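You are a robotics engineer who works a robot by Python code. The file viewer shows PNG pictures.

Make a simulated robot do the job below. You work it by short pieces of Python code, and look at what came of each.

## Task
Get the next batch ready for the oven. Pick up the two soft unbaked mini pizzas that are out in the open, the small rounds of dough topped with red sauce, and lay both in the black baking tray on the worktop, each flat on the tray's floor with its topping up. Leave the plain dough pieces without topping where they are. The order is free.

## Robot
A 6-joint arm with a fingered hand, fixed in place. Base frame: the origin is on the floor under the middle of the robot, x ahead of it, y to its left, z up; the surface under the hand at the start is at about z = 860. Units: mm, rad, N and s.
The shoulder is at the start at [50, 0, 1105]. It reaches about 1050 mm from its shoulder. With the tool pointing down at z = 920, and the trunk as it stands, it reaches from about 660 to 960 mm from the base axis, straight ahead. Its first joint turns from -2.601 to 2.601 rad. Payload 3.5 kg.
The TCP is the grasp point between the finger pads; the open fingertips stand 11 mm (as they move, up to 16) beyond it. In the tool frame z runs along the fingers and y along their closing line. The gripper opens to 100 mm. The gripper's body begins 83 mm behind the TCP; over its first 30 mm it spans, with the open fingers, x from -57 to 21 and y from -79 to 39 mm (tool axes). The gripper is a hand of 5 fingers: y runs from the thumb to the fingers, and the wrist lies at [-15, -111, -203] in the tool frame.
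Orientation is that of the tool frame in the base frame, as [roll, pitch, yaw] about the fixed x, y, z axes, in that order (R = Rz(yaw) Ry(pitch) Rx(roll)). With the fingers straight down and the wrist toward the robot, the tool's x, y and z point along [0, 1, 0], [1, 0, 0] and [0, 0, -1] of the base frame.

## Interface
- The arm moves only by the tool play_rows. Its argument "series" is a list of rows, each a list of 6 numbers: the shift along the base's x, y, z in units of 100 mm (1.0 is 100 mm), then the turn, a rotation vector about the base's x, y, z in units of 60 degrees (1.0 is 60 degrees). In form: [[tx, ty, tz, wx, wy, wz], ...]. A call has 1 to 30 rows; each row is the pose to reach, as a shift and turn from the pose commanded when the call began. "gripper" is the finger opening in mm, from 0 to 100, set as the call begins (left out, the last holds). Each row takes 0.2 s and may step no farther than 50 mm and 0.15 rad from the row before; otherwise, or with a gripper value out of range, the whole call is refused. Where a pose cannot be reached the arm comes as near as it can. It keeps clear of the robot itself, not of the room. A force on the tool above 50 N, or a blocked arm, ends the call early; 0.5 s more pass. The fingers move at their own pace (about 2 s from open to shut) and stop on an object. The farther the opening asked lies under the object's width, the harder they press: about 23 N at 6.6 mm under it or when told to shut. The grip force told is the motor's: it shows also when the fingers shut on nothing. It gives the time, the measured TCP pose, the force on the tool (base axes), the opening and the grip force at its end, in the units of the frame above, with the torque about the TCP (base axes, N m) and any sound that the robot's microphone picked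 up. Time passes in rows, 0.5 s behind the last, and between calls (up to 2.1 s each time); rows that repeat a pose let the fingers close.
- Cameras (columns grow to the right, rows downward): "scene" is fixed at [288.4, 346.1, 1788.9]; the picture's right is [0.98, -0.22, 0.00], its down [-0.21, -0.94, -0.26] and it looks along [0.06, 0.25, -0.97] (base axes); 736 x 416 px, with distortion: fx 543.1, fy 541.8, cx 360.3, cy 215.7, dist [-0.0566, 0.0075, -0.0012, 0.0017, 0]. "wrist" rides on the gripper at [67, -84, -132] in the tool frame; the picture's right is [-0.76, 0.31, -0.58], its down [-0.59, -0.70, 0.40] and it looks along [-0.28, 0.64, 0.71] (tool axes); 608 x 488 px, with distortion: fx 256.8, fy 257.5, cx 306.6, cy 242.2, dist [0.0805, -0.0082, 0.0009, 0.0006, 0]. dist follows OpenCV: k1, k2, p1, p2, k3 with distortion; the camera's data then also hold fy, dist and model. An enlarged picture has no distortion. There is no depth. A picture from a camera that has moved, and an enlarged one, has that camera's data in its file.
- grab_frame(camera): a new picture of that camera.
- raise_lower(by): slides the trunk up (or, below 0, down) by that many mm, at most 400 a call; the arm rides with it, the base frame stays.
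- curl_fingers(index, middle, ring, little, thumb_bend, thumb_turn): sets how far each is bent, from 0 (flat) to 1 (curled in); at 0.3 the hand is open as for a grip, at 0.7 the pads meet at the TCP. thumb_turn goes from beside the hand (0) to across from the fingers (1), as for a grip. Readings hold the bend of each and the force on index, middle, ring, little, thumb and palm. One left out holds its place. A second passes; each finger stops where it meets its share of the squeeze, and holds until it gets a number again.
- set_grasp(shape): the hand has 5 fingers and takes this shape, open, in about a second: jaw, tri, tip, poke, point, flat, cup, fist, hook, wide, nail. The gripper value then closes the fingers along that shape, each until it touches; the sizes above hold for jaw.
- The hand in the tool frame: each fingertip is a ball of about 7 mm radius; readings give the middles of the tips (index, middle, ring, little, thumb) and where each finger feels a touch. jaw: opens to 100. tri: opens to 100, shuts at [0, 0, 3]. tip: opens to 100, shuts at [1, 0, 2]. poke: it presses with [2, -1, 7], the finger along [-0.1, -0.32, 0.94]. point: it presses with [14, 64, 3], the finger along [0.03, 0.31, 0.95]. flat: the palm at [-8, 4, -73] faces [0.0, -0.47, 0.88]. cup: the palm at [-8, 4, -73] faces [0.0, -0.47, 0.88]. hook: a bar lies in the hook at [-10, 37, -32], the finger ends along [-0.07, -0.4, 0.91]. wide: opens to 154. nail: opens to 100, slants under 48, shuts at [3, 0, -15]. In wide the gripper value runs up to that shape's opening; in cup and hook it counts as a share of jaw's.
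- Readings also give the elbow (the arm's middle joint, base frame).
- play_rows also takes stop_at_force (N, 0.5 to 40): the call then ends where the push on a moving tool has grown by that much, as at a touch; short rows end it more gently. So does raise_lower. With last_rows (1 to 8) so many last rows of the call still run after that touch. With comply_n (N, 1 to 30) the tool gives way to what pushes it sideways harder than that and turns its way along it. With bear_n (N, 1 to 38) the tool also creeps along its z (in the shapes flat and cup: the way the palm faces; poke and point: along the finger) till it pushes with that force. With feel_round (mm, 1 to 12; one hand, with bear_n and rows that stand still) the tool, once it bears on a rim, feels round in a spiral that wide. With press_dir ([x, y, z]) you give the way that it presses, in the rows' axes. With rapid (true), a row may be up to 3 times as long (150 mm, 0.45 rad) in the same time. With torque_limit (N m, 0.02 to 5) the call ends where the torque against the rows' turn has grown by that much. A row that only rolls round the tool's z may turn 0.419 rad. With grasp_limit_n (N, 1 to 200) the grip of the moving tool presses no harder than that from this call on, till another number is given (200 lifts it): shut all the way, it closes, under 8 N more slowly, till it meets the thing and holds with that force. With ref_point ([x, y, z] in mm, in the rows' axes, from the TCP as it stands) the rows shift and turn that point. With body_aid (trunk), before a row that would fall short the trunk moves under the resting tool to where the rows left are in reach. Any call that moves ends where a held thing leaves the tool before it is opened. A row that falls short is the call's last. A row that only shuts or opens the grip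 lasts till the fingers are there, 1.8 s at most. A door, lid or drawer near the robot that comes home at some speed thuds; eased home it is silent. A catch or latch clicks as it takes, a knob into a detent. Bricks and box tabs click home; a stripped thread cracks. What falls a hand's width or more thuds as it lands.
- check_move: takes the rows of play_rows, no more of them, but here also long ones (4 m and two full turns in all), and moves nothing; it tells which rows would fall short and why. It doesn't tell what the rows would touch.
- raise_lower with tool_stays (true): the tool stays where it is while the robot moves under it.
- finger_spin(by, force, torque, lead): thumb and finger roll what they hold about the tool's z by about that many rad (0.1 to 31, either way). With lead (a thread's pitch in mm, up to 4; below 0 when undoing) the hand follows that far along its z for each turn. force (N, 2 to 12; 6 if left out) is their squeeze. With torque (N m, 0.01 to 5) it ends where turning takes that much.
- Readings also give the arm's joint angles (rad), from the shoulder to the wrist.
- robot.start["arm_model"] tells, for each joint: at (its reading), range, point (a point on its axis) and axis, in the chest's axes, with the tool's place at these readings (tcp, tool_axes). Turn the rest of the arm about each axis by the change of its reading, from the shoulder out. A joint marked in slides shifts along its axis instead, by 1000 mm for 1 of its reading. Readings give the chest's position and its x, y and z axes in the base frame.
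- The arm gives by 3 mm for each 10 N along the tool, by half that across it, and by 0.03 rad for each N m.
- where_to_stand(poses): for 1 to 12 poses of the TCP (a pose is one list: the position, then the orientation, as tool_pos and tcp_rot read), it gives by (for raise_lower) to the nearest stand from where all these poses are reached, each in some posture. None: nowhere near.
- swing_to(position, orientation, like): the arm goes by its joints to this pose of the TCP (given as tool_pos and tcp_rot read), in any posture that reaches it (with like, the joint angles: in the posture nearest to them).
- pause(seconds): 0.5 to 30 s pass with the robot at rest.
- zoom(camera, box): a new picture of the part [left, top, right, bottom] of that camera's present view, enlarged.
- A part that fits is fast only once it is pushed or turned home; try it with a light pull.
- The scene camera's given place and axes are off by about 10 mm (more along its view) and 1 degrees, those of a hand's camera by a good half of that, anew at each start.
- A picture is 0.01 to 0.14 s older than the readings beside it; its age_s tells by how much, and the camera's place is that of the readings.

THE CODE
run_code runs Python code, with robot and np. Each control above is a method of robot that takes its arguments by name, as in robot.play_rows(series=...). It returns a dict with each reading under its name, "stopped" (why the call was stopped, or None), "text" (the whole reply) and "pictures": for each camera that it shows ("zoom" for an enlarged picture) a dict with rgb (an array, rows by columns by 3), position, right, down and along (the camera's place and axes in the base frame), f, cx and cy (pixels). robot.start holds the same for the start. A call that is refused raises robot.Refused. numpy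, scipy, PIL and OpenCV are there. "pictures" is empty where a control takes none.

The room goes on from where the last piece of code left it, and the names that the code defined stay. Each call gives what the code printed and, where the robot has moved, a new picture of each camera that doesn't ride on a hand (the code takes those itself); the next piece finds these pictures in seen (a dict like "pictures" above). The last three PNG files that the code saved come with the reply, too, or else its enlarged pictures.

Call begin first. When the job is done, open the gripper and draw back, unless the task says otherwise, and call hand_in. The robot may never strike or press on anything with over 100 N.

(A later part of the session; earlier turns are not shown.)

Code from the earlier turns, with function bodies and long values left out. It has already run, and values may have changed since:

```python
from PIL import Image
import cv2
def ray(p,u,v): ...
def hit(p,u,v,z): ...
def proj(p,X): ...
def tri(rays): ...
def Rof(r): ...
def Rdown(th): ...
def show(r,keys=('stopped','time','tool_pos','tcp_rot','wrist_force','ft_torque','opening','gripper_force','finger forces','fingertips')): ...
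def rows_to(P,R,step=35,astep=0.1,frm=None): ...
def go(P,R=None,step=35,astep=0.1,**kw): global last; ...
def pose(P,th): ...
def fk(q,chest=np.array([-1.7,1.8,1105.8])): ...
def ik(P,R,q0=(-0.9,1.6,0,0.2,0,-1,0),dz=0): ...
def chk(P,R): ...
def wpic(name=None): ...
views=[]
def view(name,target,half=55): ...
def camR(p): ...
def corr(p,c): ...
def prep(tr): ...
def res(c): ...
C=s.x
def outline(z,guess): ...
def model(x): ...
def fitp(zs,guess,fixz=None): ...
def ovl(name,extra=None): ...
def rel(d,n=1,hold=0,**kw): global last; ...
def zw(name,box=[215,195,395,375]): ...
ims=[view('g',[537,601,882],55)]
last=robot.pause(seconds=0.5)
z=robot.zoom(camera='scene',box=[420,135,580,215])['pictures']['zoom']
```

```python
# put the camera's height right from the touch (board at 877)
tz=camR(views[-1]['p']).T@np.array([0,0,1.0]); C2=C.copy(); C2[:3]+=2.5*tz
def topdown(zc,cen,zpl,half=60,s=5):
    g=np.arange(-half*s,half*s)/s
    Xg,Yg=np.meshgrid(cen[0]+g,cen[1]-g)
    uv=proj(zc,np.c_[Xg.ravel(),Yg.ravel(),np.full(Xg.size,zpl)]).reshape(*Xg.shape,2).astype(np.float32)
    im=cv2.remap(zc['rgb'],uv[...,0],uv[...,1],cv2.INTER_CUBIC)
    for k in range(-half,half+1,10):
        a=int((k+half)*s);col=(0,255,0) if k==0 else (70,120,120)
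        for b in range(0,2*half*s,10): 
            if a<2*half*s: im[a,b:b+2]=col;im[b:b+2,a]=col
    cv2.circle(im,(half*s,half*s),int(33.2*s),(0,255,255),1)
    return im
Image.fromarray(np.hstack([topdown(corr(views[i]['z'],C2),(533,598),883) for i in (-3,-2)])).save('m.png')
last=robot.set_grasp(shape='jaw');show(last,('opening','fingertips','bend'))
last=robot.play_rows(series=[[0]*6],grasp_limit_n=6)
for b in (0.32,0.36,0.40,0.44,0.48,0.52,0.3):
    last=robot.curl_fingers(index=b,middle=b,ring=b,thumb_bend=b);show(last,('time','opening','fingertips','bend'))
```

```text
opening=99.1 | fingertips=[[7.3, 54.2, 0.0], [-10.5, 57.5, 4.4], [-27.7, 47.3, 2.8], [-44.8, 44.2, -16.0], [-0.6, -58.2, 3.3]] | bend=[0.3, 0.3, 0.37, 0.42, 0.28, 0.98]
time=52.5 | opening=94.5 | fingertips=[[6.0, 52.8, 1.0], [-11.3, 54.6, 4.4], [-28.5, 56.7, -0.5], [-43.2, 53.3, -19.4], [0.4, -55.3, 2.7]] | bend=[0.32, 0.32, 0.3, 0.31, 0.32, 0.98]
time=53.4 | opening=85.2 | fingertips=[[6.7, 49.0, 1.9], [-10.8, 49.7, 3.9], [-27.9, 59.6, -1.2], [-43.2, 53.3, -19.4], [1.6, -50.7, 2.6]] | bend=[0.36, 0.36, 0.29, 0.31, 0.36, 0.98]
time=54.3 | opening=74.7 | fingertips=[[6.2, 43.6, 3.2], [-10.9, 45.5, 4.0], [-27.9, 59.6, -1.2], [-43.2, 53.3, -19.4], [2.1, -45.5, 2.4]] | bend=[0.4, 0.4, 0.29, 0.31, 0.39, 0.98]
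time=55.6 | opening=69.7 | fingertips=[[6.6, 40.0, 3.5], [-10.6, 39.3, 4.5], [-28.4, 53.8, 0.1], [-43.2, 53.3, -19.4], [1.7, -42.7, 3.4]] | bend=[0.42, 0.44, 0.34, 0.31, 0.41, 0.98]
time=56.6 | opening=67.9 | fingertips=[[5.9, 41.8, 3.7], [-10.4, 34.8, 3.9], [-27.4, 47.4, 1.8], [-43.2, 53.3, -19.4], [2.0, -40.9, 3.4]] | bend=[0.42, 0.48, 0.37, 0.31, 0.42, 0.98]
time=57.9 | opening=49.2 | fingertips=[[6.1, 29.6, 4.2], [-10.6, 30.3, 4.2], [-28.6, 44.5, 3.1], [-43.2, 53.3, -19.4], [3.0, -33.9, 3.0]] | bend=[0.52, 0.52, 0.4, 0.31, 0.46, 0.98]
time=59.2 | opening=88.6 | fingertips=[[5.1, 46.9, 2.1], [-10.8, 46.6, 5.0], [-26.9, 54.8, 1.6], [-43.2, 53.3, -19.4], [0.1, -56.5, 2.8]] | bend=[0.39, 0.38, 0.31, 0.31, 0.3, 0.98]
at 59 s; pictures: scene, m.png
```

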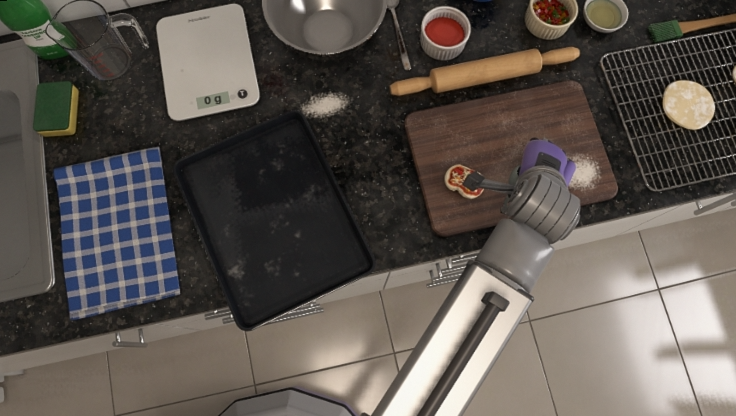

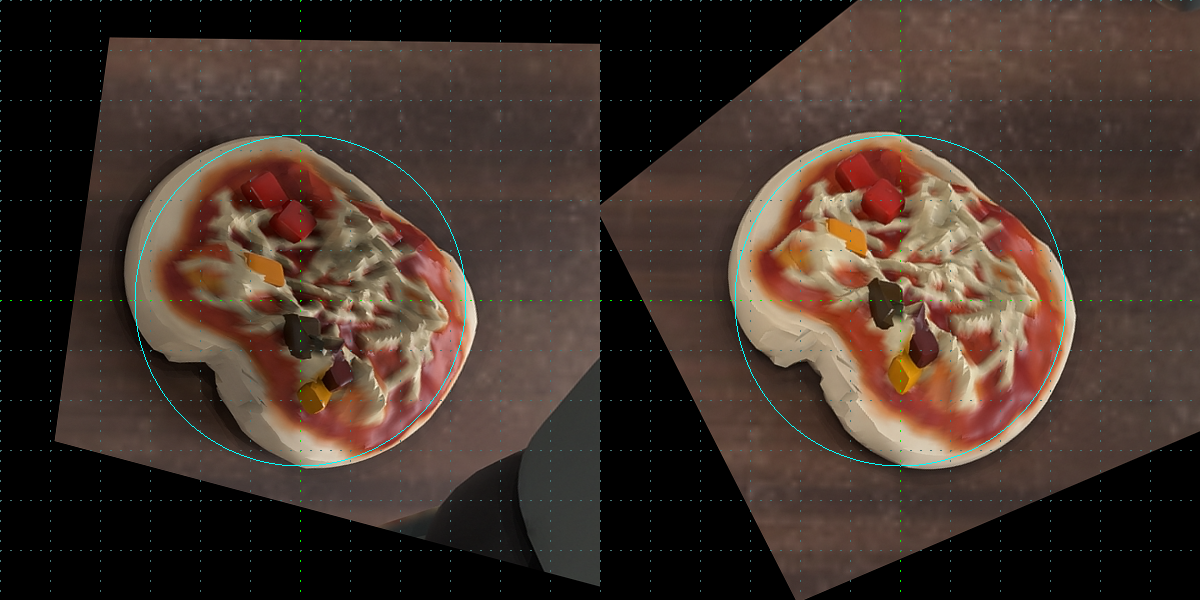

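```python
def ys(r): return f"t={r['time']} op={r['opening']} F={r['gripper_force']} y={[t[1] for t in r['fingertips']]} z={[t[2] for t in r['fingertips']]} b={r['bend']}"
last=robot.pause(seconds=1);print(ys(last))
for b in (0.38,0.44,0.48):
    last=robot.curl_fingers(index=b,middle=b,ring=b,thumb_bend=b);print(b,ys(last))
    for i in range(3): last=robot.pause(seconds=0.6);print('   ',ys(last))
last=robot.play_rows(series=[[0]*6]*4,gripper=88,grasp_limit_n=200);print('g88',ys(last))
last=robot.pause(seconds=1);print('   ',ys(last))
for g in (70,64,58,54):
    last=robot.play_rows(series=[[0,0,0.001,0,0,0]],gripper=g);print(g,ys(last))
    for i in range(3): last=robot.pause(seconds=0.5);print('   ',ys(last))
```

```text
t=60.2 op=98.3 F=0.1 y=[54.6, 56.9, 59.1, 53.3, -58.5] z=[0.4, 4.0, -0.6, -19.4, 3.2] b=[0.3, 0.3, 0.29, 0.31, 0.26, 0.98]
0.38 t=61.4 op=80.6 F=0.1 y=[46.9, 49.4, 62.9, 53.3, -49.1] z=[1.7, 3.3, -2.0, -19.4, 3.1] b=[0.38, 0.36, 0.26, 0.31, 0.37, 0.98]
    t=62.0 op=80.8 F=0.1 y=[47.0, 47.6, 62.9, 53.3, -49.1] z=[3.3, 3.5, -2.0, -19.4, 3.1] b=[0.38, 0.37, 0.26, 0.31, 0.37, 0.98]
    t=62.6 op=80.7 F=0.1 y=[47.0, 47.6, 62.9, 53.3, -48.0] z=[3.3, 3.5, -2.0, -19.4, 3.0] b=[0.38, 0.37, 0.26, 0.31, 0.37, 0.98]
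    t=63.2 op=80.7 F=0.0 y=[47.0, 47.6, 62.9, 53.3, -48.0] z=[3.3, 3.5, -2.0, -19.4, 3.0] b=[0.38, 0.37, 0.26, 0.31, 0.37, 0.98]
0.44 t=64.3 op=72.1 F=0.2 y=[41.4, 39.1, 61.0, 53.3, -46.1] z=[3.6, 4.6, -1.6, -19.4, 2.8] b=[0.42, 0.43, 0.27, 0.31, 0.38, 0.98]
    t=64.9 op=71.6 F=0.0 y=[41.4, 39.1, 61.0, 53.3, -44.9] z=[3.6, 4.6, -1.6, -19.4, 3.1] b=[0.42, 0.43, 0.27, 0.31, 0.39, 0.98]
    t=65.5 op=71.6 F=0.2 y=[41.4, 39.1, 61.0, 53.3, -44.9] z=[3.6, 4.6, -1.6, -19.4, 3.1] b=[0.42, 0.43, 0.27, 0.31, 0.39, 0.98]
    t=66.1 op=71.6 F=0.1 y=[41.4, 39.1, 61.0, 53.3, -44.9] z=[3.6, 4.6, -1.6, -19.4, 3.1] b=[0.42, 0.43, 0.27, 0.31, 0.39, 0.98]
0.48 t=67.4 op=71.5 F=0.0 y=[41.7, 35.4, 55.3, 53.3, -44.3] z=[4.4, 2.1, 1.3, -19.4, 2.5] b=[0.42, 0.48, 0.31, 0.31, 0.4, 0.98]
    t=68.0 op=70.9 F=0.1 y=[41.7, 35.4, 52.5, 53.3, -44.3] z=[4.4, 2.1, 0.9, -19.4, 2.5] b=[0.42, 0.48, 0.33, 0.31, 0.4, 0.98]
    t=68.6 op=70.9 F=0.0 y=[41.7, 35.4, 52.3, 53.3, -44.3] z=[4.4, 2.1, 2.3, -19.4, 2.5] b=[0.42, 0.48, 0.34, 0.31, 0.4, 0.98]
    t=69.2 op=70.9 F=0.1 y=[41.7, 35.4, 52.3, 53.3, -44.3] z=[4.4, 2.1, 2.3, -19.4, 2.5] b=[0.42, 0.48, 0.34, 0.31, 0.4, 0.98]
g88 t=70.6 op=88.3 F=0.1 y=[51.5, 51.5, 51.2, 48.5, -52.1] z=[2.3, 4.5, 0.9, -17.8, 2.5] b=[0.35, 0.35, 0.35, 0.35, 0.34, 0.98]
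    t=71.6 op=88.3 F=0.2 y=[51.5, 51.5, 51.2, 48.5, -52.1] z=[2.3, 4.5, 0.9, -17.8, 2.5] b=[0.35, 0.35, 0.35, 0.35, 0.34, 0.98]
70 t=72.9 op=69.5 F=0.0 y=[42.1, 41.9, 43.0, 43.3, -42.6] z=[3.6, 3.5, 0.5, -14.7, 4.0] b=[0.42, 0.42, 0.42, 0.42, 0.42, 0.99]
    t=73.4 op=69.3 F=0.2 y=[42.1, 41.9, 43.0, 43.3, -44.1] z=[3.6, 3.5, 0.5, -14.7, 3.8] b=[0.42, 0.42, 0.42, 0.42, 0.42, 0.99]
    t=73.9 op=69.3 F=0.1 y=[42.1, 41.9, 43.0, 43.3, -44.1] z=[3.6, 3.5, 0.5, -14.7, 3.8] b=[0.42, 0.42, 0.42, 0.42, 0.42, 0.99]
    t=74.4 op=69.3 F=0.1 y=[42.1, 41.9, 43.0, 43.3, -44.1] z=[3.6, 3.5, 0.5, -14.7, 3.8] b=[0.42, 0.42, 0.42, 0.42, 0.42, 0.99]
64 t=75.4 op=63.7 F=0.1 y=[39.0, 38.6, 39.6, 40.1, -40.8] z=[3.9, 3.9, 1.2, -14.3, 3.8] b=[0.45, 0.44, 0.44, 0.46, 0.43, 0.99]
    t=75.9 op=62.7 F=0.0 y=[39.0, 38.6, 39.6, 39.4, -40.8] z=[3.9, 3.9, 1.2, -14.0, 3.8] b=[0.45, 0.44, 0.44, 0.45, 0.44, 0.99]
    t=76.4 op=62.6 F=0.1 y=[39.0, 38.6, 39.6, 39.4, -40.8] z=[3.9, 3.9, 1.2, -14.0, 3.8] b=[0.45, 0.44, 0.44, 0.45, 0.44, 0.99]
    t=76.9 op=62.6 F=0.1 y=[39.0, 38.6, 39.6, 39.4, -40.8] z=[3.9, 3.9, 1.2, -14.0, 3.8] b=[0.45, 0.44, 0.44, 0.45, 0.44, 0.99]
58 t=77.9 op=57.8 F=0.2 y=[36.2, 35.5, 36.6, 36.8, -36.8] z=[3.9, 4.0, 1.3, -14.0, 2.7] b=[0.47, 0.47, 0.47, 0.49, 0.46, 1.0]
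    t=78.4 op=58.1 F=0.0 y=[36.2, 35.5, 36.6, 37.5, -36.8] z=[3.9, 4.0, 1.3, -14.2, 2.7] b=[0.47, 0.47, 0.47, 0.47, 0.46, 1.0]
    t=78.9 op=58.1 F=0.1 y=[36.2, 35.5, 36.6, 37.5, -36.8] z=[3.9, 4.0, 1.3, -14.2, 2.7] b=[0.47, 0.47, 0.47, 0.47, 0.46, 1.0]
    t=79.4 op=58.1 F=0.0 y=[36.2, 35.5, 36.6, 37.5, -36.8] z=[3.9, 4.0, 1.3, -14.2, 2.7] b=[0.47, 0.47, 0.47, 0.47, 0.46, 1.0]
54 t=80.2 op=53.8 F=0.1 y=[33.2, 33.8, 34.4, 35.8, -34.7] z=[4.1, 4.8, 1.2, -13.8, 3.4] b=[0.49, 0.48, 0.48, 0.49, 0.48, 1.0]
    t=80.7 op=54.3 F=0.0 y=[34.5, 33.8, 34.4, 35.5, -34.7] z=[3.4, 4.8, 1.2, -13.3, 3.4] b=[0.49, 0.48, 0.48, 0.49, 0.48, 1.0]
    t=81.2 op=54.3 F=0.0 y=[34.5, 33.8, 34.4, 35.5, -34.7] z=[3.4, 4.8, 1.2, -13.3, 3.4] b=[0.49, 0.48, 0.48, 0.49, 0.48, 1.0]
    t=81.7 op=54.3 F=0.1 y=[34.5, 33.8, 34.4, 35.5, -34.7] z=[3.4, 4.8, 1.2, -13.3, 3.4] b=[0.49, 0.48, 0.48, 0.49, 0.48, 1.0]
at 82 s; pictures: scene
```

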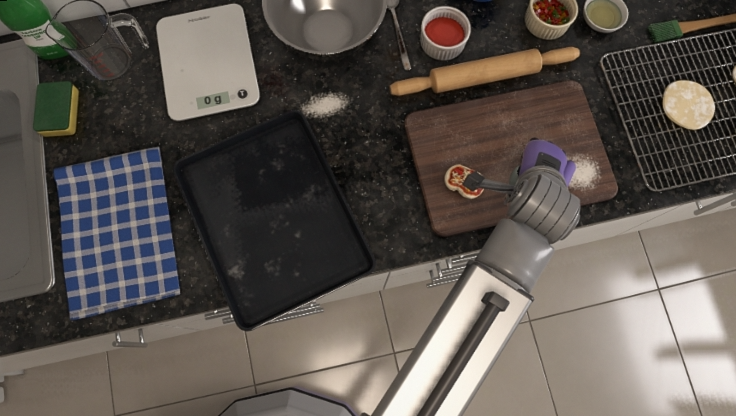

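```python
for lim in (200,1):
    last=robot.play_rows(series=[[0]*6]*4,gripper=88,grasp_limit_n=lim);print('lim',lim,ys(last))
    sg=1
    for g in (76,72,68,64,56):
        sg=-sg
        last=robot.play_rows(series=[[0,0,0.03*sg,0,0,0]],gripper=g);print(g,ys(last))
        last=robot.pause(seconds=0.5);print('   ',ys(last))
```

```text
lim 200 t=83.2 op=88.6 F=0.0 y=[50.8, 51.2, 51.2, 49.7, -52.3] z=[0.9, 3.9, 1.0, -18.0, 3.2] b=[0.35, 0.35, 0.35, 0.35, 0.35, 0.98]
76 t=83.9 op=79.3 F=7.2 y=[48.1, 46.0, 47.3, 45.0, -46.7] z=[2.2, 5.3, 1.2, -16.9, 2.3] b=[0.37, 0.39, 0.38, 0.39, 0.38, 0.99]
    t=84.4 op=71.7 F=0.1 y=[45.3, 45.0, 45.2, 45.0, -45.2] z=[3.2, 4.2, 0.8, -16.9, 2.9] b=[0.41, 0.4, 0.4, 0.39, 0.4, 0.99]
72 t=84.9 op=73.3 F=0.1 y=[43.2, 42.9, 44.2, 43.8, -44.1] z=[3.0, 3.8, 1.3, -15.5, 3.3] b=[0.41, 0.41, 0.41, 0.41, 0.4, 0.99]
    t=85.4 op=73.2 F=0.0 y=[43.2, 42.9, 44.2, 42.3, -44.1] z=[3.0, 3.8, 1.3, -15.8, 3.3] b=[0.41, 0.41, 0.41, 0.41, 0.4, 0.99]
68 t=86.1 op=66.8 F=0.1 y=[40.1, 40.3, 42.6, 41.8, -39.7] z=[4.1, 4.8, 0.7, -14.9, 3.6] b=[0.44, 0.43, 0.42, 0.42, 0.42, 0.99]
    t=86.6 op=66.7 F=0.2 y=[41.4, 40.7, 42.6, 41.8, -41.5] z=[3.6, 4.1, 0.7, -14.9, 2.8] b=[0.43, 0.43, 0.42, 0.42, 0.43, 0.99]
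64 t=87.3 op=65.3 F=0.0 y=[39.3, 39.3, 39.9, 40.2, -40.1] z=[4.1, 4.5, 0.8, -14.7, 2.8] b=[0.44, 0.44, 0.44, 0.44, 0.44, 0.99]
    t=87.8 op=64.2 F=0.1 y=[39.3, 39.3, 39.9, 40.2, -40.1] z=[4.1, 4.5, 0.8, -14.7, 2.8] b=[0.44, 0.44, 0.44, 0.44, 0.45, 0.99]
56 t=88.5 op=59.8 F=4.4 y=[36.3, 35.1, 35.9, 37.0, -32.7] z=[4.3, 4.7, 1.0, -14.6, 3.4] b=[0.46, 0.48, 0.47, 0.47, 0.46, 1.0]
    t=89.0 op=56.3 F=0.1 y=[34.9, 34.2, 35.9, 37.0, -34.1] z=[4.3, 3.9, 1.0, -14.6, 3.0] b=[0.47, 0.48, 0.47, 0.47, 0.48, 1.0]
lim 1 t=90.6 op=89.4 F=0.0 y=[50.2, 51.2, 52.9, 48.5, -52.2] z=[2.4, 4.0, 1.2, -18.7, 3.6] b=[0.35, 0.35, 0.34, 0.35, 0.34, 0.98]
76 t=91.3 op=74.7 F=0.0 y=[44.8, 45.8, 46.6, 45.3, -46.5] z=[2.5, 3.5, 0.4, -16.5, 2.9] b=[0.41, 0.39, 0.39, 0.39, 0.38, 0.99]
    t=91.8 op=76.5 F=0.1 y=[44.5, 45.7, 45.9, 45.3, -46.3] z=[3.0, 4.3, 1.6, -16.5, 3.8] b=[0.4, 0.4, 0.4, 0.39, 0.39, 0.99]
72 t=92.5 op=71.6 F=0.1 y=[42.1, 44.3, 44.4, 44.1, -45.0] z=[2.9, 3.4, 0.7, -15.5, 2.6] b=[0.42, 0.4, 0.41, 0.41, 0.4, 0.99]
    t=93.0 op=71.9 F=0.0 y=[42.3, 42.8, 43.3, 44.1, -44.2] z=[4.0, 3.6, 0.7, -15.5, 2.8] b=[0.42, 0.41, 0.41, 0.41, 0.41, 0.99]
68 t=93.7 op=68.5 F=0.0 y=[41.5, 41.9, 42.4, 41.5, -41.9] z=[3.2, 4.0, 1.3, -14.5, 2.8] b=[0.43, 0.42, 0.43, 0.42, 0.42, 0.99]
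    t=94.2 op=66.7 F=0.1 y=[39.9, 41.1, 40.9, 41.5, -41.9] z=[4.4, 4.2, 1.5, -14.5, 2.8] b=[0.44, 0.42, 0.43, 0.42, 0.43, 0.99]
64 t=94.9 op=66.7 F=1.1 y=[38.3, 41.1, 40.7, 39.9, -40.9] z=[3.8, 4.2, 1.2, -15.3, 2.9] b=[0.44, 0.43, 0.44, 0.46, 0.44, 0.99]
    t=95.4 op=65.3 F=0.0 y=[38.3, 39.7, 40.7, 39.2, -39.9] z=[3.8, 5.2, 1.2, -13.6, 2.7] b=[0.44, 0.43, 0.44, 0.46, 0.44, 0.99]
56 t=96.1 op=62.3 F=1.4 y=[37.4, 36.4, 35.5, 37.9, -37.5] z=[3.5, 3.8, 1.5, -13.9, 2.7] b=[0.45, 0.46, 0.47, 0.47, 0.45, 1.0]
    t=96.7 op=58.3 F=1.0 y=[36.8, 34.1, 35.5, 34.9, -36.1] z=[3.8, 3.6, 1.5, -13.9, 2.7] b=[0.46, 0.48, 0.47, 0.49, 0.47, 1.0]
at 97 s; pictures: scene
```

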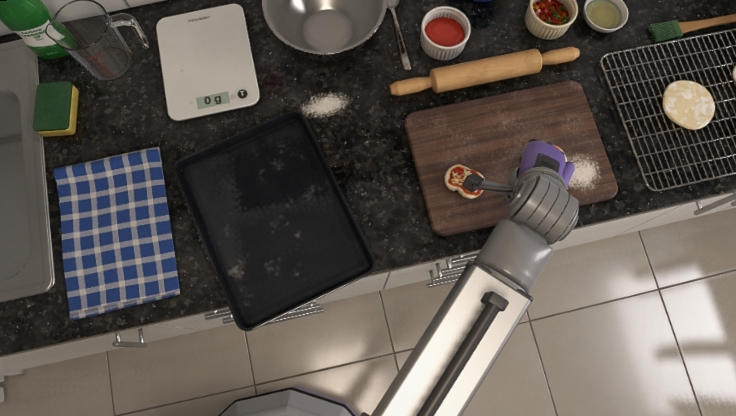

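```python
last=robot.set_grasp(shape='tri')
c1=np.array([533,598.5])
for th in (138,-42): print(th,ik(np.r_[c1,889],Rdown(th),q0=(-0.9,1.6,0,0.2,0.9*np.sign(th),-1.4,-1.5*np.sign(th))))
if chk([*c1,935],Rdown(138)):
    go([*c1,935],Rdown(138),gripper=94,grasp_limit_n=1)
    print(last['joint angles'],last['elbow']);chk([*c1,888],Rdown(138))
    last=robot.pause(seconds=0.5)
    zc=corr(robot.zoom(camera='wrist',box=[190,220,350,380])['pictures']['zoom'],C2)
    Image.fromarray(topdown(zc,c1,883)).save('m.png'); wpic('w.png')
```

```text
138 (array([-0.75,  1.55,  0.  ,  0.31,  0.64, -1.61, -1.65]), np.float64(3.2129554773985634e-26))
-42 (array([-1.04,  1.55, -0.  ,  0.29, -0.64, -1.68,  1.74]), np.float64(9.910994867651031e-26))
would fall short: row 15, 16 (row 15: the arm would meet the robot's body; short by 4.0 mm and 0.087 rad; the last pose is in reach with the trunk moved by 50.0 mm; with body_aid the robot looks for a place from which the rows are in reach)
at 98 s; pictures: scene
```

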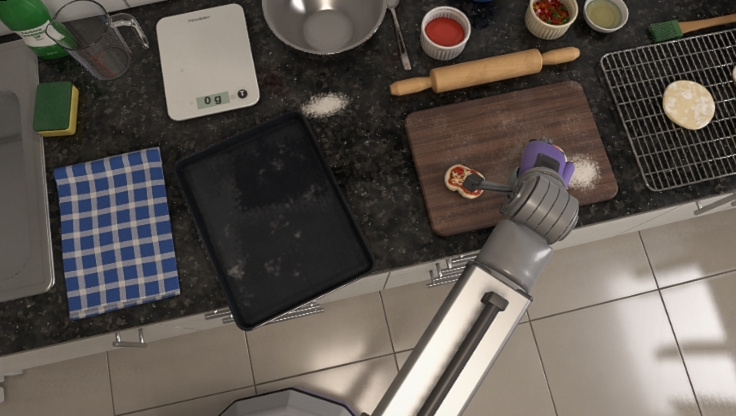

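```python
ok=chk([*c1,935],Rdown(-42)) and chk([*c1,888],Rdown(-42))
if ok:
    go([*c1,935],Rdown(-42),gripper=94,grasp_limit_n=1)
    print(last['joint angles'],last['elbow']);chk([*c1,888],Rdown(-42))
    last=robot.pause(seconds=0.5)
    zc=corr(robot.zoom(camera='wrist',box=[190,220,350,380])['pictures']['zoom'],C2)
    Image.fromarray(topdown(zc,c1,883)).save('m.png'); wpic('w.png')
```

```text
every row is in reach
every row is in reach
stopped=None | time=101.5 | tool_pos=[534.8, 597.8, 934.0] | tcp_rot=[3.138, -0.005, 0.836] | wrist_force=[0.6, 0.6, 0.6] | ft_torque=[0.0, 0.0, -0.02] | opening=94.6 | gripper_force=0.0 | finger forces=[0.0, 0.1, 0.0, 0.0, 0.0, 0.0] | fingertips=[[9.2, 53.7, 1.0], [-8.5, 53.1, 3.9], [-24.3, -16.9, -41.0], [-34.3, -16.1, -48.1], [0.2, -55.1, 2.7]]
[-1.037, 1.614, 0.0, 0.286, -0.644, -1.723, 1.709] [385.9, 573.7, 1133.2]
every row is in reach
at 102 s; pictures: scene, m.png, w.png
```

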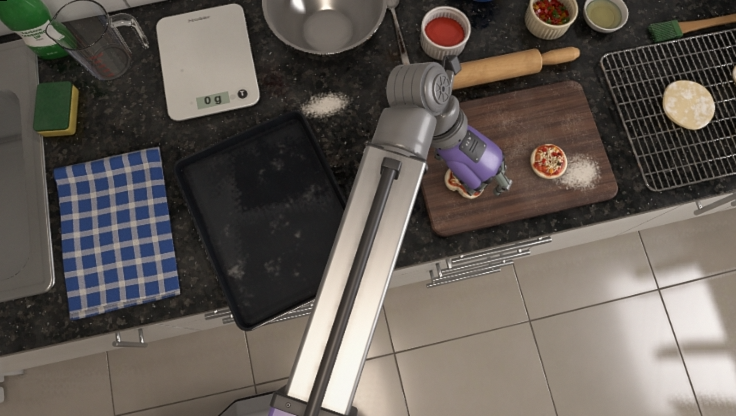

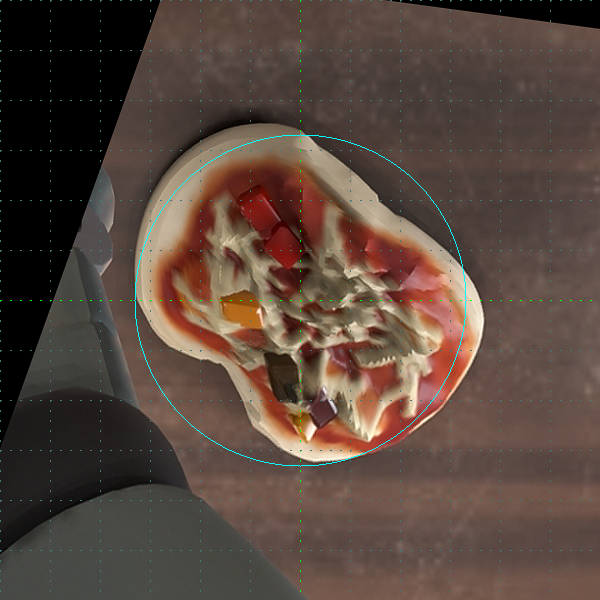

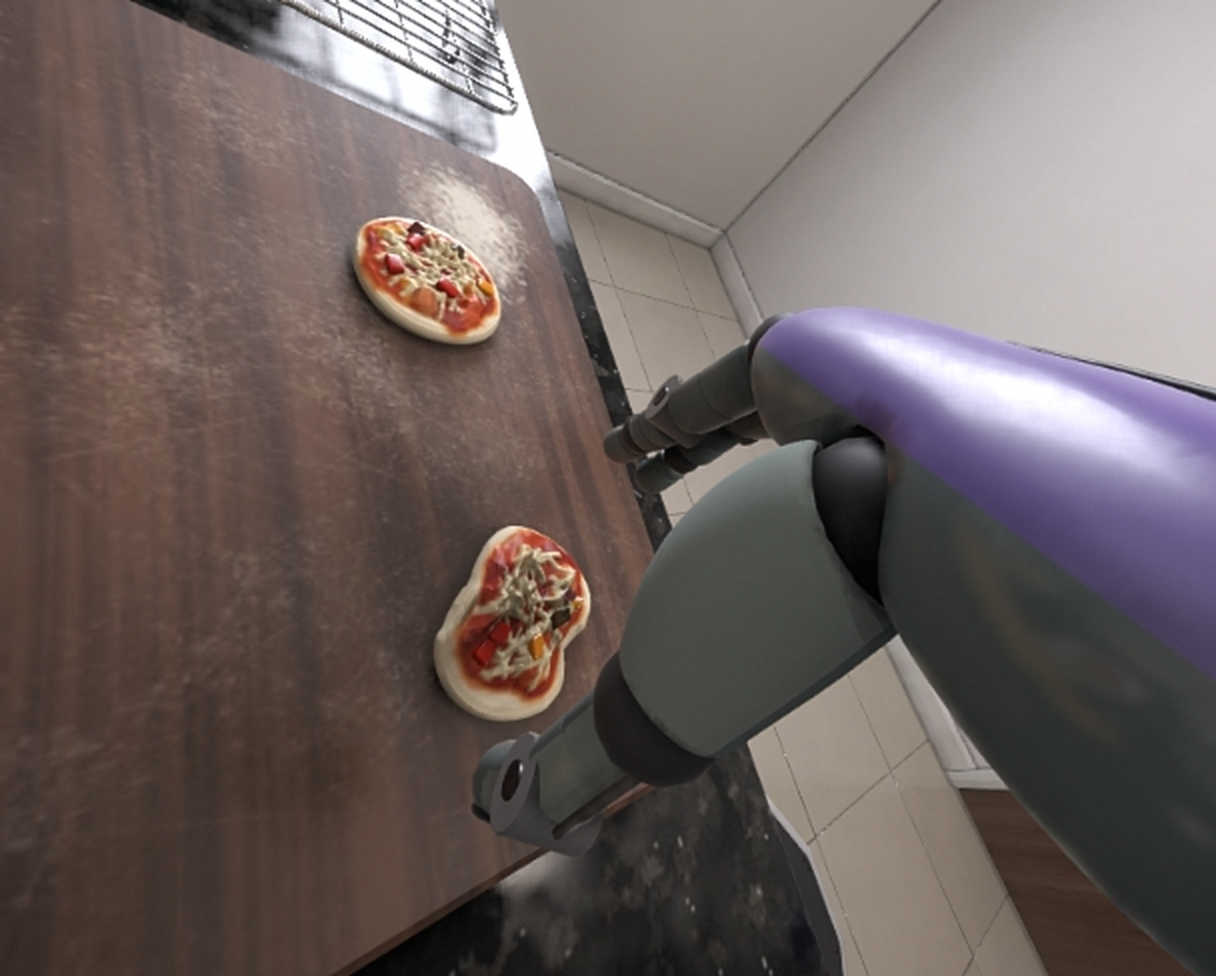

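```python
c1=np.array([533.5,599.5])
go([*c1,900],Rdown(-42),step=10)
go([*c1,894],Rdown(-42),step=2,gripper=86)
rel([0,0,-10],12,0,stop_at_force=2.0)
zw('g.png')
```

```text
stopped=None | time=103.2 | tool_pos=[532.4, 600.2, 899.1] | tcp_rot=[3.139, -0.004, 0.838] | wrist_force=[-0.2, -0.4, 0.2] | ft_torque=[0.0, 0.01, 0.01] | opening=94.6 | gripper_force=0.0 | finger forces=[0.0, 0.0, 0.1, 0.1, 0.0, 0.1] | fingertips=[[9.2, 53.7, 1.0], [-8.5, 53.1, 3.9], [-24.3, -16.9, -41.0], [-34.3, -16.1, -48.1], [0.2, -55.1, 2.7]]
stopped=None | time=104.3 | tool_pos=[533.0, 599.9, 895.1] | tcp_rot=[-3.138, 0.002, 0.837] | wrist_force=[0.6, -0.2, 0.4] | ft_torque=[0.0, -0.01, -0.02] | opening=89.3 | gripper_force=0.1 | finger forces=[0.0, 0.0, 0.0, 0.1, 0.0, 0.0] | fingertips=[[9.0, 51.7, 0.8], [-9.2, 49.4, 4.2], [-24.3, -16.9, -41.0], [-34.1, -16.1, -48.6], [0.5, -52.1, 2.9]]
stopped=stopped in row 12: the force on the tool changed by as much as was asked; the commanded pose now lies on the row's line, as far along as the tool got | time=107.3 | tool_pos=[532.0, 599.2, 887.3] | tcp_rot=[-3.137, 0.002, 0.837] | wrist_force=[-0.3, -0.3, 0.4] | ft_torque=[0.05, 0.04, -0.03] | opening=85.7 | gripper_force=0.0 | finger forces=[0.1, 0.0, 0.1, 0.1, 0.9, 0.0] | fingertips=[[9.1, 49.7, 1.6], [-9.2, 49.4, 4.2], [-24.2, -16.0, -40.6], [-32.5, -15.4, -48.4], [0.5, -51.3, 2.8]]
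   touch [None, None, None, None, [4.6, -55.3, 10.6]]
at 107 s; pictures: scene, g.png
```

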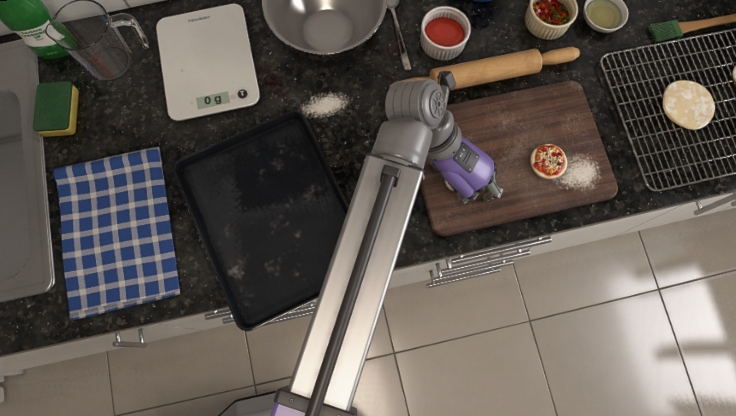

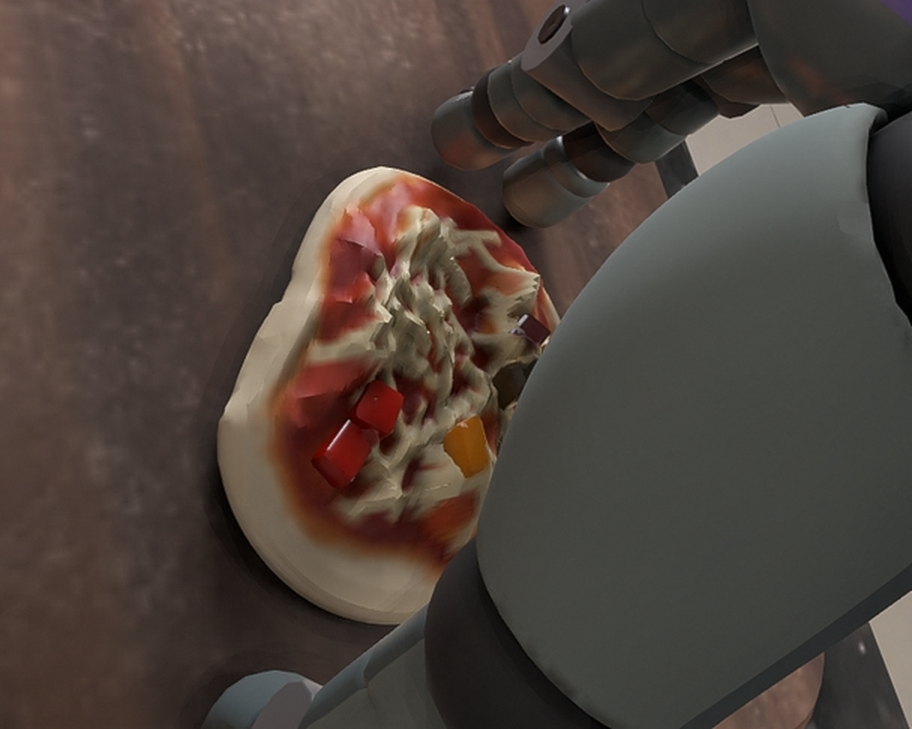

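```python
def tiltup(dz,deg):
    global last
    w=Rof(last).apply([1,0,0])*np.radians(deg)/(np.pi/3)
    last=robot.play_rows(series=[[0,0,dz/100,*map(float,w)]]*2);show(last)
tiltup(1.5,1.2)
def stepclose(gs):
    global last
    for g in gs:
        last=robot.play_rows(series=[[0]*6],gripper=g)
        print(g,ys(last),last['finger forces'],last.get('touch'),last['stopped'])
        if last['opening']<g-3.5: print('runaway');return False
    return True
stepclose([81,77,73,69,65])
zw('g.png');
```

```text
stopped=None | time=108.1 | tool_pos=[532.2, 600.4, 888.9] | tcp_rot=[-3.119, 0.005, 0.838] | wrist_force=[-0.7, -0.2, 0.0] | ft_torque=[-0.02, 0.0, 0.01] | opening=85.7 | gripper_force=0.1 | finger forces=[0.1, 0.0, 0.0, 0.0, 0.1, 0.0] | fingertips=[[9.1, 49.7, 1.6], [-9.2, 49.4, 4.2], [-24.2, -16.0, -40.6], [-32.5, -15.4, -48.4], [0.5, -51.3, 2.8]]
81 t=109.0 op=82.3 F=0.1 y=[46.4, 47.7, -17.4, -15.4, -49.5] z=[3.0, 4.6, -41.0, -48.4, 2.5] b=[0.38, 0.38, 0.94, 0.96, 0.37, 0.98] [0.0, 0.0, 0.0, 0.0, 0.1, 0.1] None None
77 t=109.6 op=73.8 F=0.0 y=[46.1, 46.1, -17.4, -15.4, -46.9] z=[2.8, 4.2, -41.0, -48.4, 2.6] b=[0.4, 0.39, 0.94, 0.96, 0.38, 0.99] [0.0, 0.1, 0.0, 0.0, 0.0, 0.0] None None
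73 t=110.2 op=74.5 F=0.0 y=[43.4, 44.3, -17.4, -15.4, -45.5] z=[2.8, 4.3, -41.0, -48.4, 3.4] b=[0.4, 0.41, 0.94, 0.96, 0.4, 0.99] [0.0, 0.1, 0.1, 0.0, 0.1, 0.1] None None
69 t=110.9 op=68.8 F=0.0 y=[41.2, 41.1, -17.4, -15.4, -43.5] z=[3.1, 4.2, -41.0, -48.4, 2.5] b=[0.42, 0.42, 0.94, 0.96, 0.42, 0.99] [0.1, 0.1, 0.0, 0.0, 0.0, 0.1] None None
65 t=111.7 op=65.1 F=0.0 y=[36.7, 40.8, -16.7, -15.6, -40.7] z=[4.0, 4.5, -42.0, -50.1, 2.9] b=[0.46, 0.43, 0.94, 0.96, 0.43, 0.99] [0.0, 0.0, 0.0, 0.0, 0.0, 0.0] None None
at 112 s; pictures: scene, g.png
```

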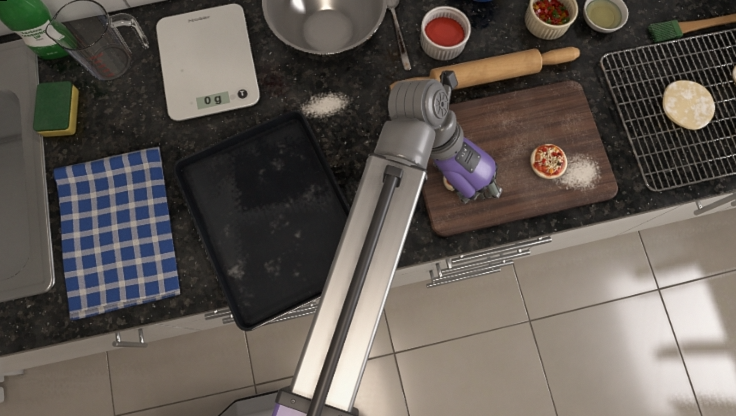

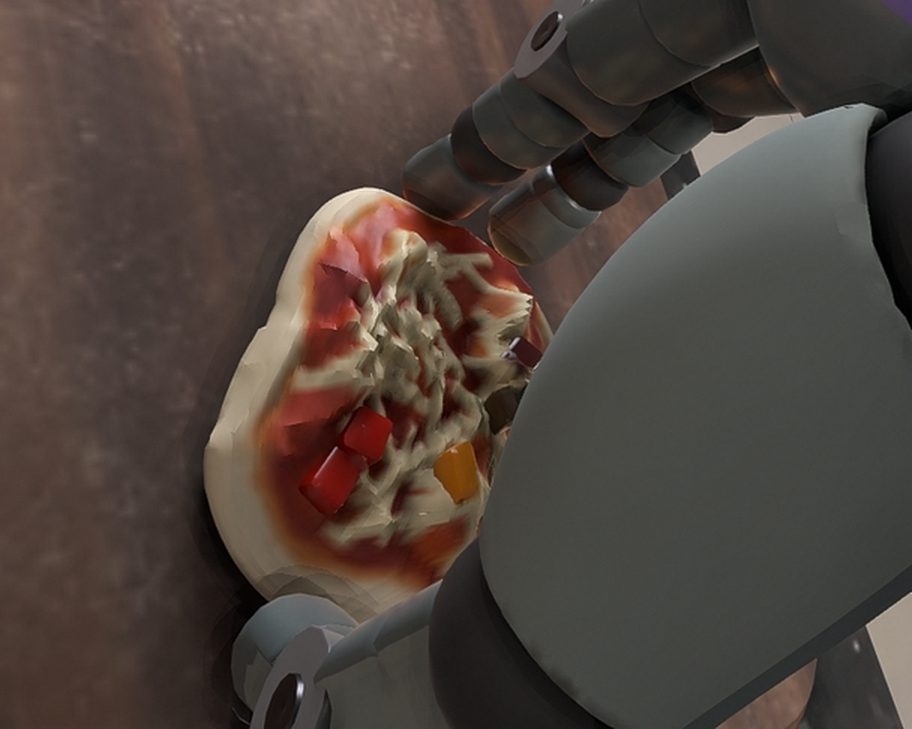

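```python
stepclose([61,57])
last=robot.pause(seconds=0.5);print(ys(last))
zw('g.png');
z=robot.zoom(camera='scene',box=[420,145,540,215])['pictures']['zoom'];Image.fromarray(z['rgb']).save('z0.png')
```

```text
61 t=112.6 op=61.7 F=0.1 y=[37.0, 37.5, -15.9, -16.1, -38.4] z=[4.5, 4.2, -40.0, -49.0, 3.0] b=[0.46, 0.45, 0.93, 0.96, 0.45, 0.99] [0.0, 0.0, 0.1, 0.1, 0.1, 0.0] None None
57 t=113.6 op=58.2 F=1.0 y=[36.1, 36.7, -17.2, -16.1, -37.4] z=[3.6, 3.6, -40.8, -49.0, 3.2] b=[0.47, 0.46, 0.94, 0.96, 0.46, 1.0] [0.1, 0.1, 0.1, 0.0, 0.0, 0.0] None None
t=114.1 op=56.5 F=0.9 y=[35.5, 35.8, -17.4, -16.3, -35.8] z=[4.5, 4.4, -42.6, -49.2, 2.9] b=[0.48, 0.47, 0.95, 0.97, 0.47, 1.0]
at 114 s; pictures: scene, g.png, z0.png
```

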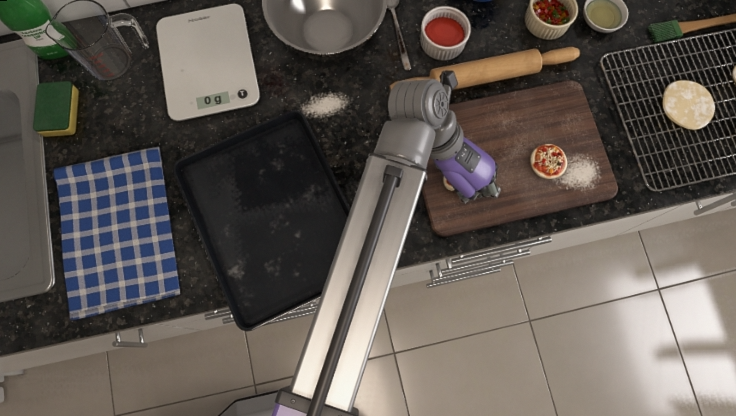

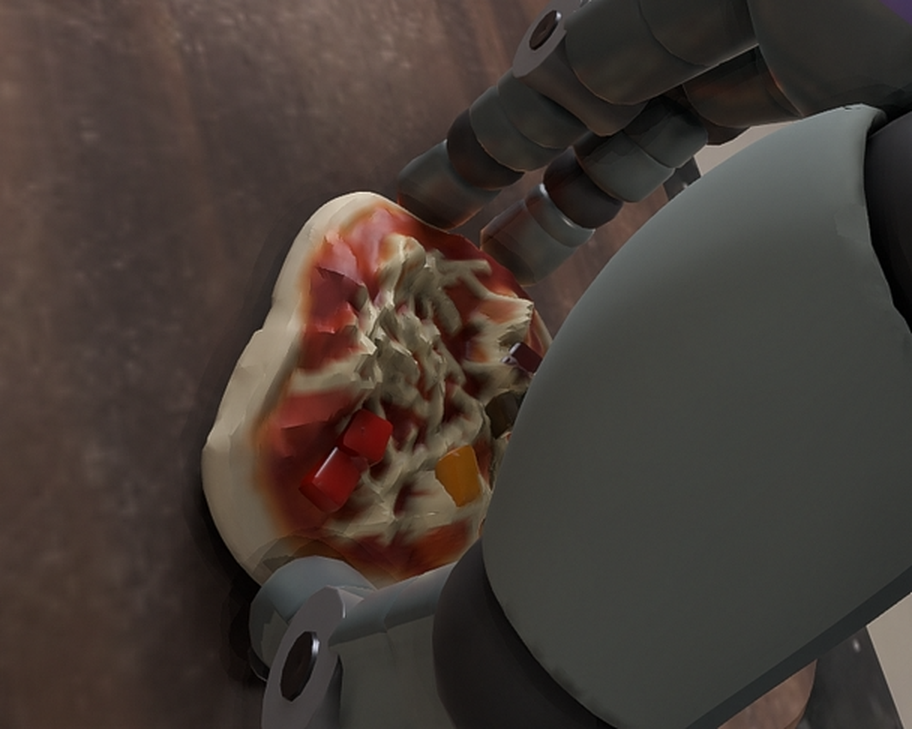

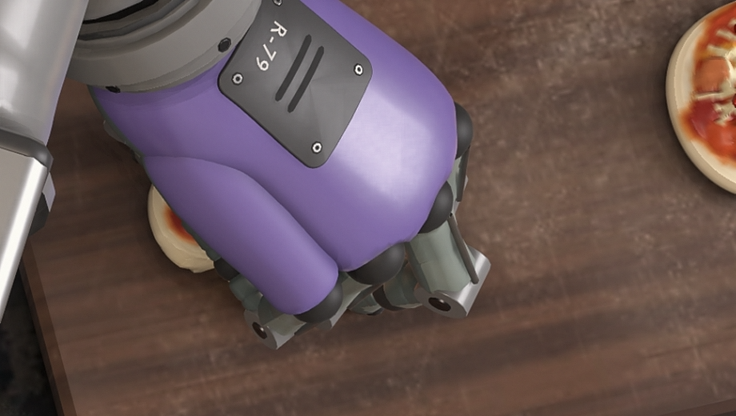

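```python
A=zw('g0.png')
rel([0,0,10],4,0);print(ys(last))
B=zw('g.png');
```

```text
stopped=stopped in row 4: the held thing left the tool; the commanded pose is now the measured one | time=115.2 | tool_pos=[532.9, 599.3, 895.8] | tcp_rot=[-3.119, 0.003, 0.838] | wrist_force=[-0.1, 0.2, -0.1] | ft_torque=[0.0, 0.0, -0.04] | opening=55.7 | gripper_force=0.0 | finger forces=[0.0, 0.0, 0.1, 0.0, 0.1, 0.0] | fingertips=[[8.8, 35.5, 4.5], [-8.6, 35.6, 4.2], [-23.4, -16.7, -40.5], [-33.0, -14.6, -48.9], [-0.5, -35.8, 2.9]]
   touch None 
t=115.2 op=55.7 F=0.0 y=[35.5, 35.6, -16.7, -14.6, -35.8] z=[4.5, 4.2, -40.5, -48.9, 2.9] b=[0.48, 0.47, 0.94, 0.96, 0.47, 1.0]
at 115 s; pictures: scene, g0.png, g.png
```

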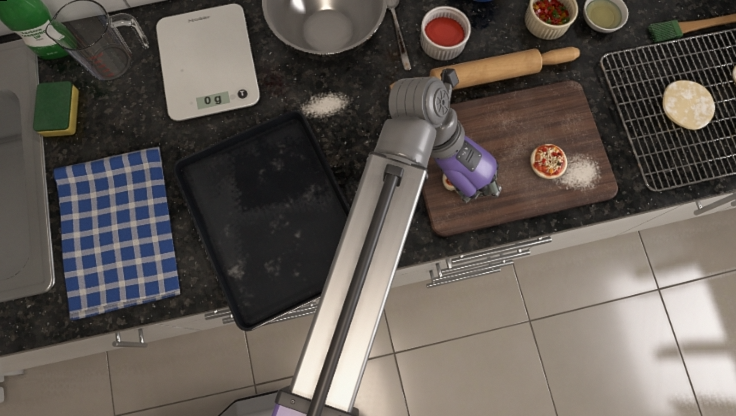

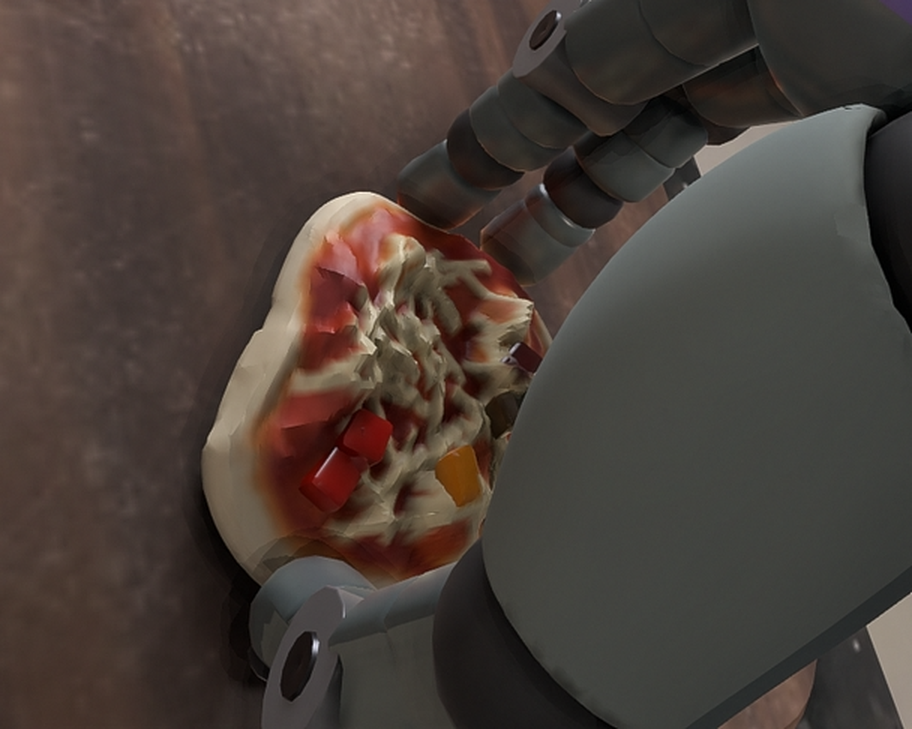

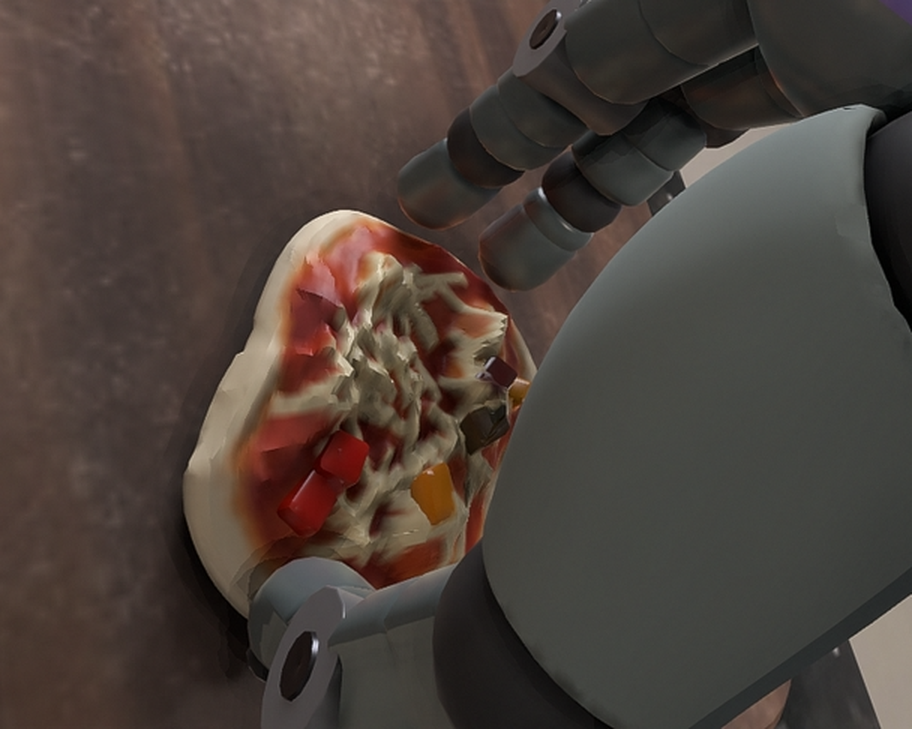

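```python
last=robot.play_rows(series=[[0]*6],gripper=80)
go([530,602,950],Rdown(-42))
last=robot.pause(seconds=0.5)
zc=corr(robot.zoom(camera='wrist',box=[180,230,330,380])['pictures']['zoom'],C2)
Image.fromarray(topdown(zc,c1,883)).save('m.png')
last=robot.set_grasp(shape='nail');ims=[];ims2=[]
for g in (100,84,72,60,48,36):
    last=robot.play_rows(series=[[0]*6]*2,gripper=g,grasp_limit_n=3);print(g,last['opening'],last['fingertips'],last['bend'])
    ims.append(cv2.resize(robot.zoom(camera='wrist',box=[200,180,420,440])['pictures']['zoom']['rgb'],None,fx=.8,fy=.8))
Image.fromarray(np.vstack([np.hstack(ims[:3]),np.hstack(ims[3:])])).save('n.png')
```

```text
stopped=None | time=117.0 | tool_pos=[531.2, 600.1, 951.1] | tcp_rot=[-3.135, -0.001, 0.839] | wrist_force=[0.3, -0.3, -1.1] | ft_torque=[-0.03, 0.02, -0.01] | opening=78.8 | gripper_force=0.1 | finger forces=[0.0, 0.0, 0.0, 0.1, 0.1, 0.0] | fingertips=[[9.0, 46.3, 3.3], [-8.6, 46.5, 3.9], [-23.4, -16.7, -40.5], [-33.0, -14.6, -48.9], [0.2, -48.2, 2.1]]
100 99.9 [[1.1, 54.9, -0.3], [-8.7, -12.0, -32.6], [-23.4, -16.7, -40.5], [-33.0, -14.6, -48.9], [-0.3, -57.7, 3.0]] [0.3, 0.91, 0.94, 0.96, 0.28, 0.98]
84 78.7 [[-0.3, 48.0, 2.1], [-8.7, -12.0, -32.6], [-23.4, -16.7, -40.5], [-34.5, -16.3, -47.9], [-0.3, -50.1, 2.5]] [0.38, 0.91, 0.94, 0.95, 0.36, 0.98]
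72 71.7 [[-0.4, 38.9, 3.2], [-8.6, -12.8, -34.8], [-22.2, -16.8, -42.1], [-32.9, -16.0, -50.5], [0.6, -43.6, 2.7]] [0.44, 0.93, 0.95, 0.97, 0.41, 1.0]
60 60.3 [[0.6, 37.1, -5.7], [-9.0, -12.2, -32.2], [-23.3, -16.8, -41.5], [-32.8, -16.5, -48.6], [0.0, -37.8, -4.8]] [0.51, 0.91, 0.94, 0.96, 0.37, 1.0]
48 48.2 [[0.8, 31.2, -13.4], [-9.4, -12.3, -32.7], [-22.8, -16.4, -40.6], [-32.3, -15.8, -49.1], [1.5, -30.9, -11.7]] [0.59, 0.91, 0.94, 0.96, 0.41, 1.0]
36 36.1 [[2.1, 24.4, -13.6], [-9.4, -12.3, -32.7], [-23.0, -16.7, -41.1], [-32.3, -15.8, -49.1], [2.2, -25.1, -15.3]] [0.67, 0.91, 0.94, 0.96, 0.46, 1.0]
at 125 s; pictures: scene, m.png, n.png
```

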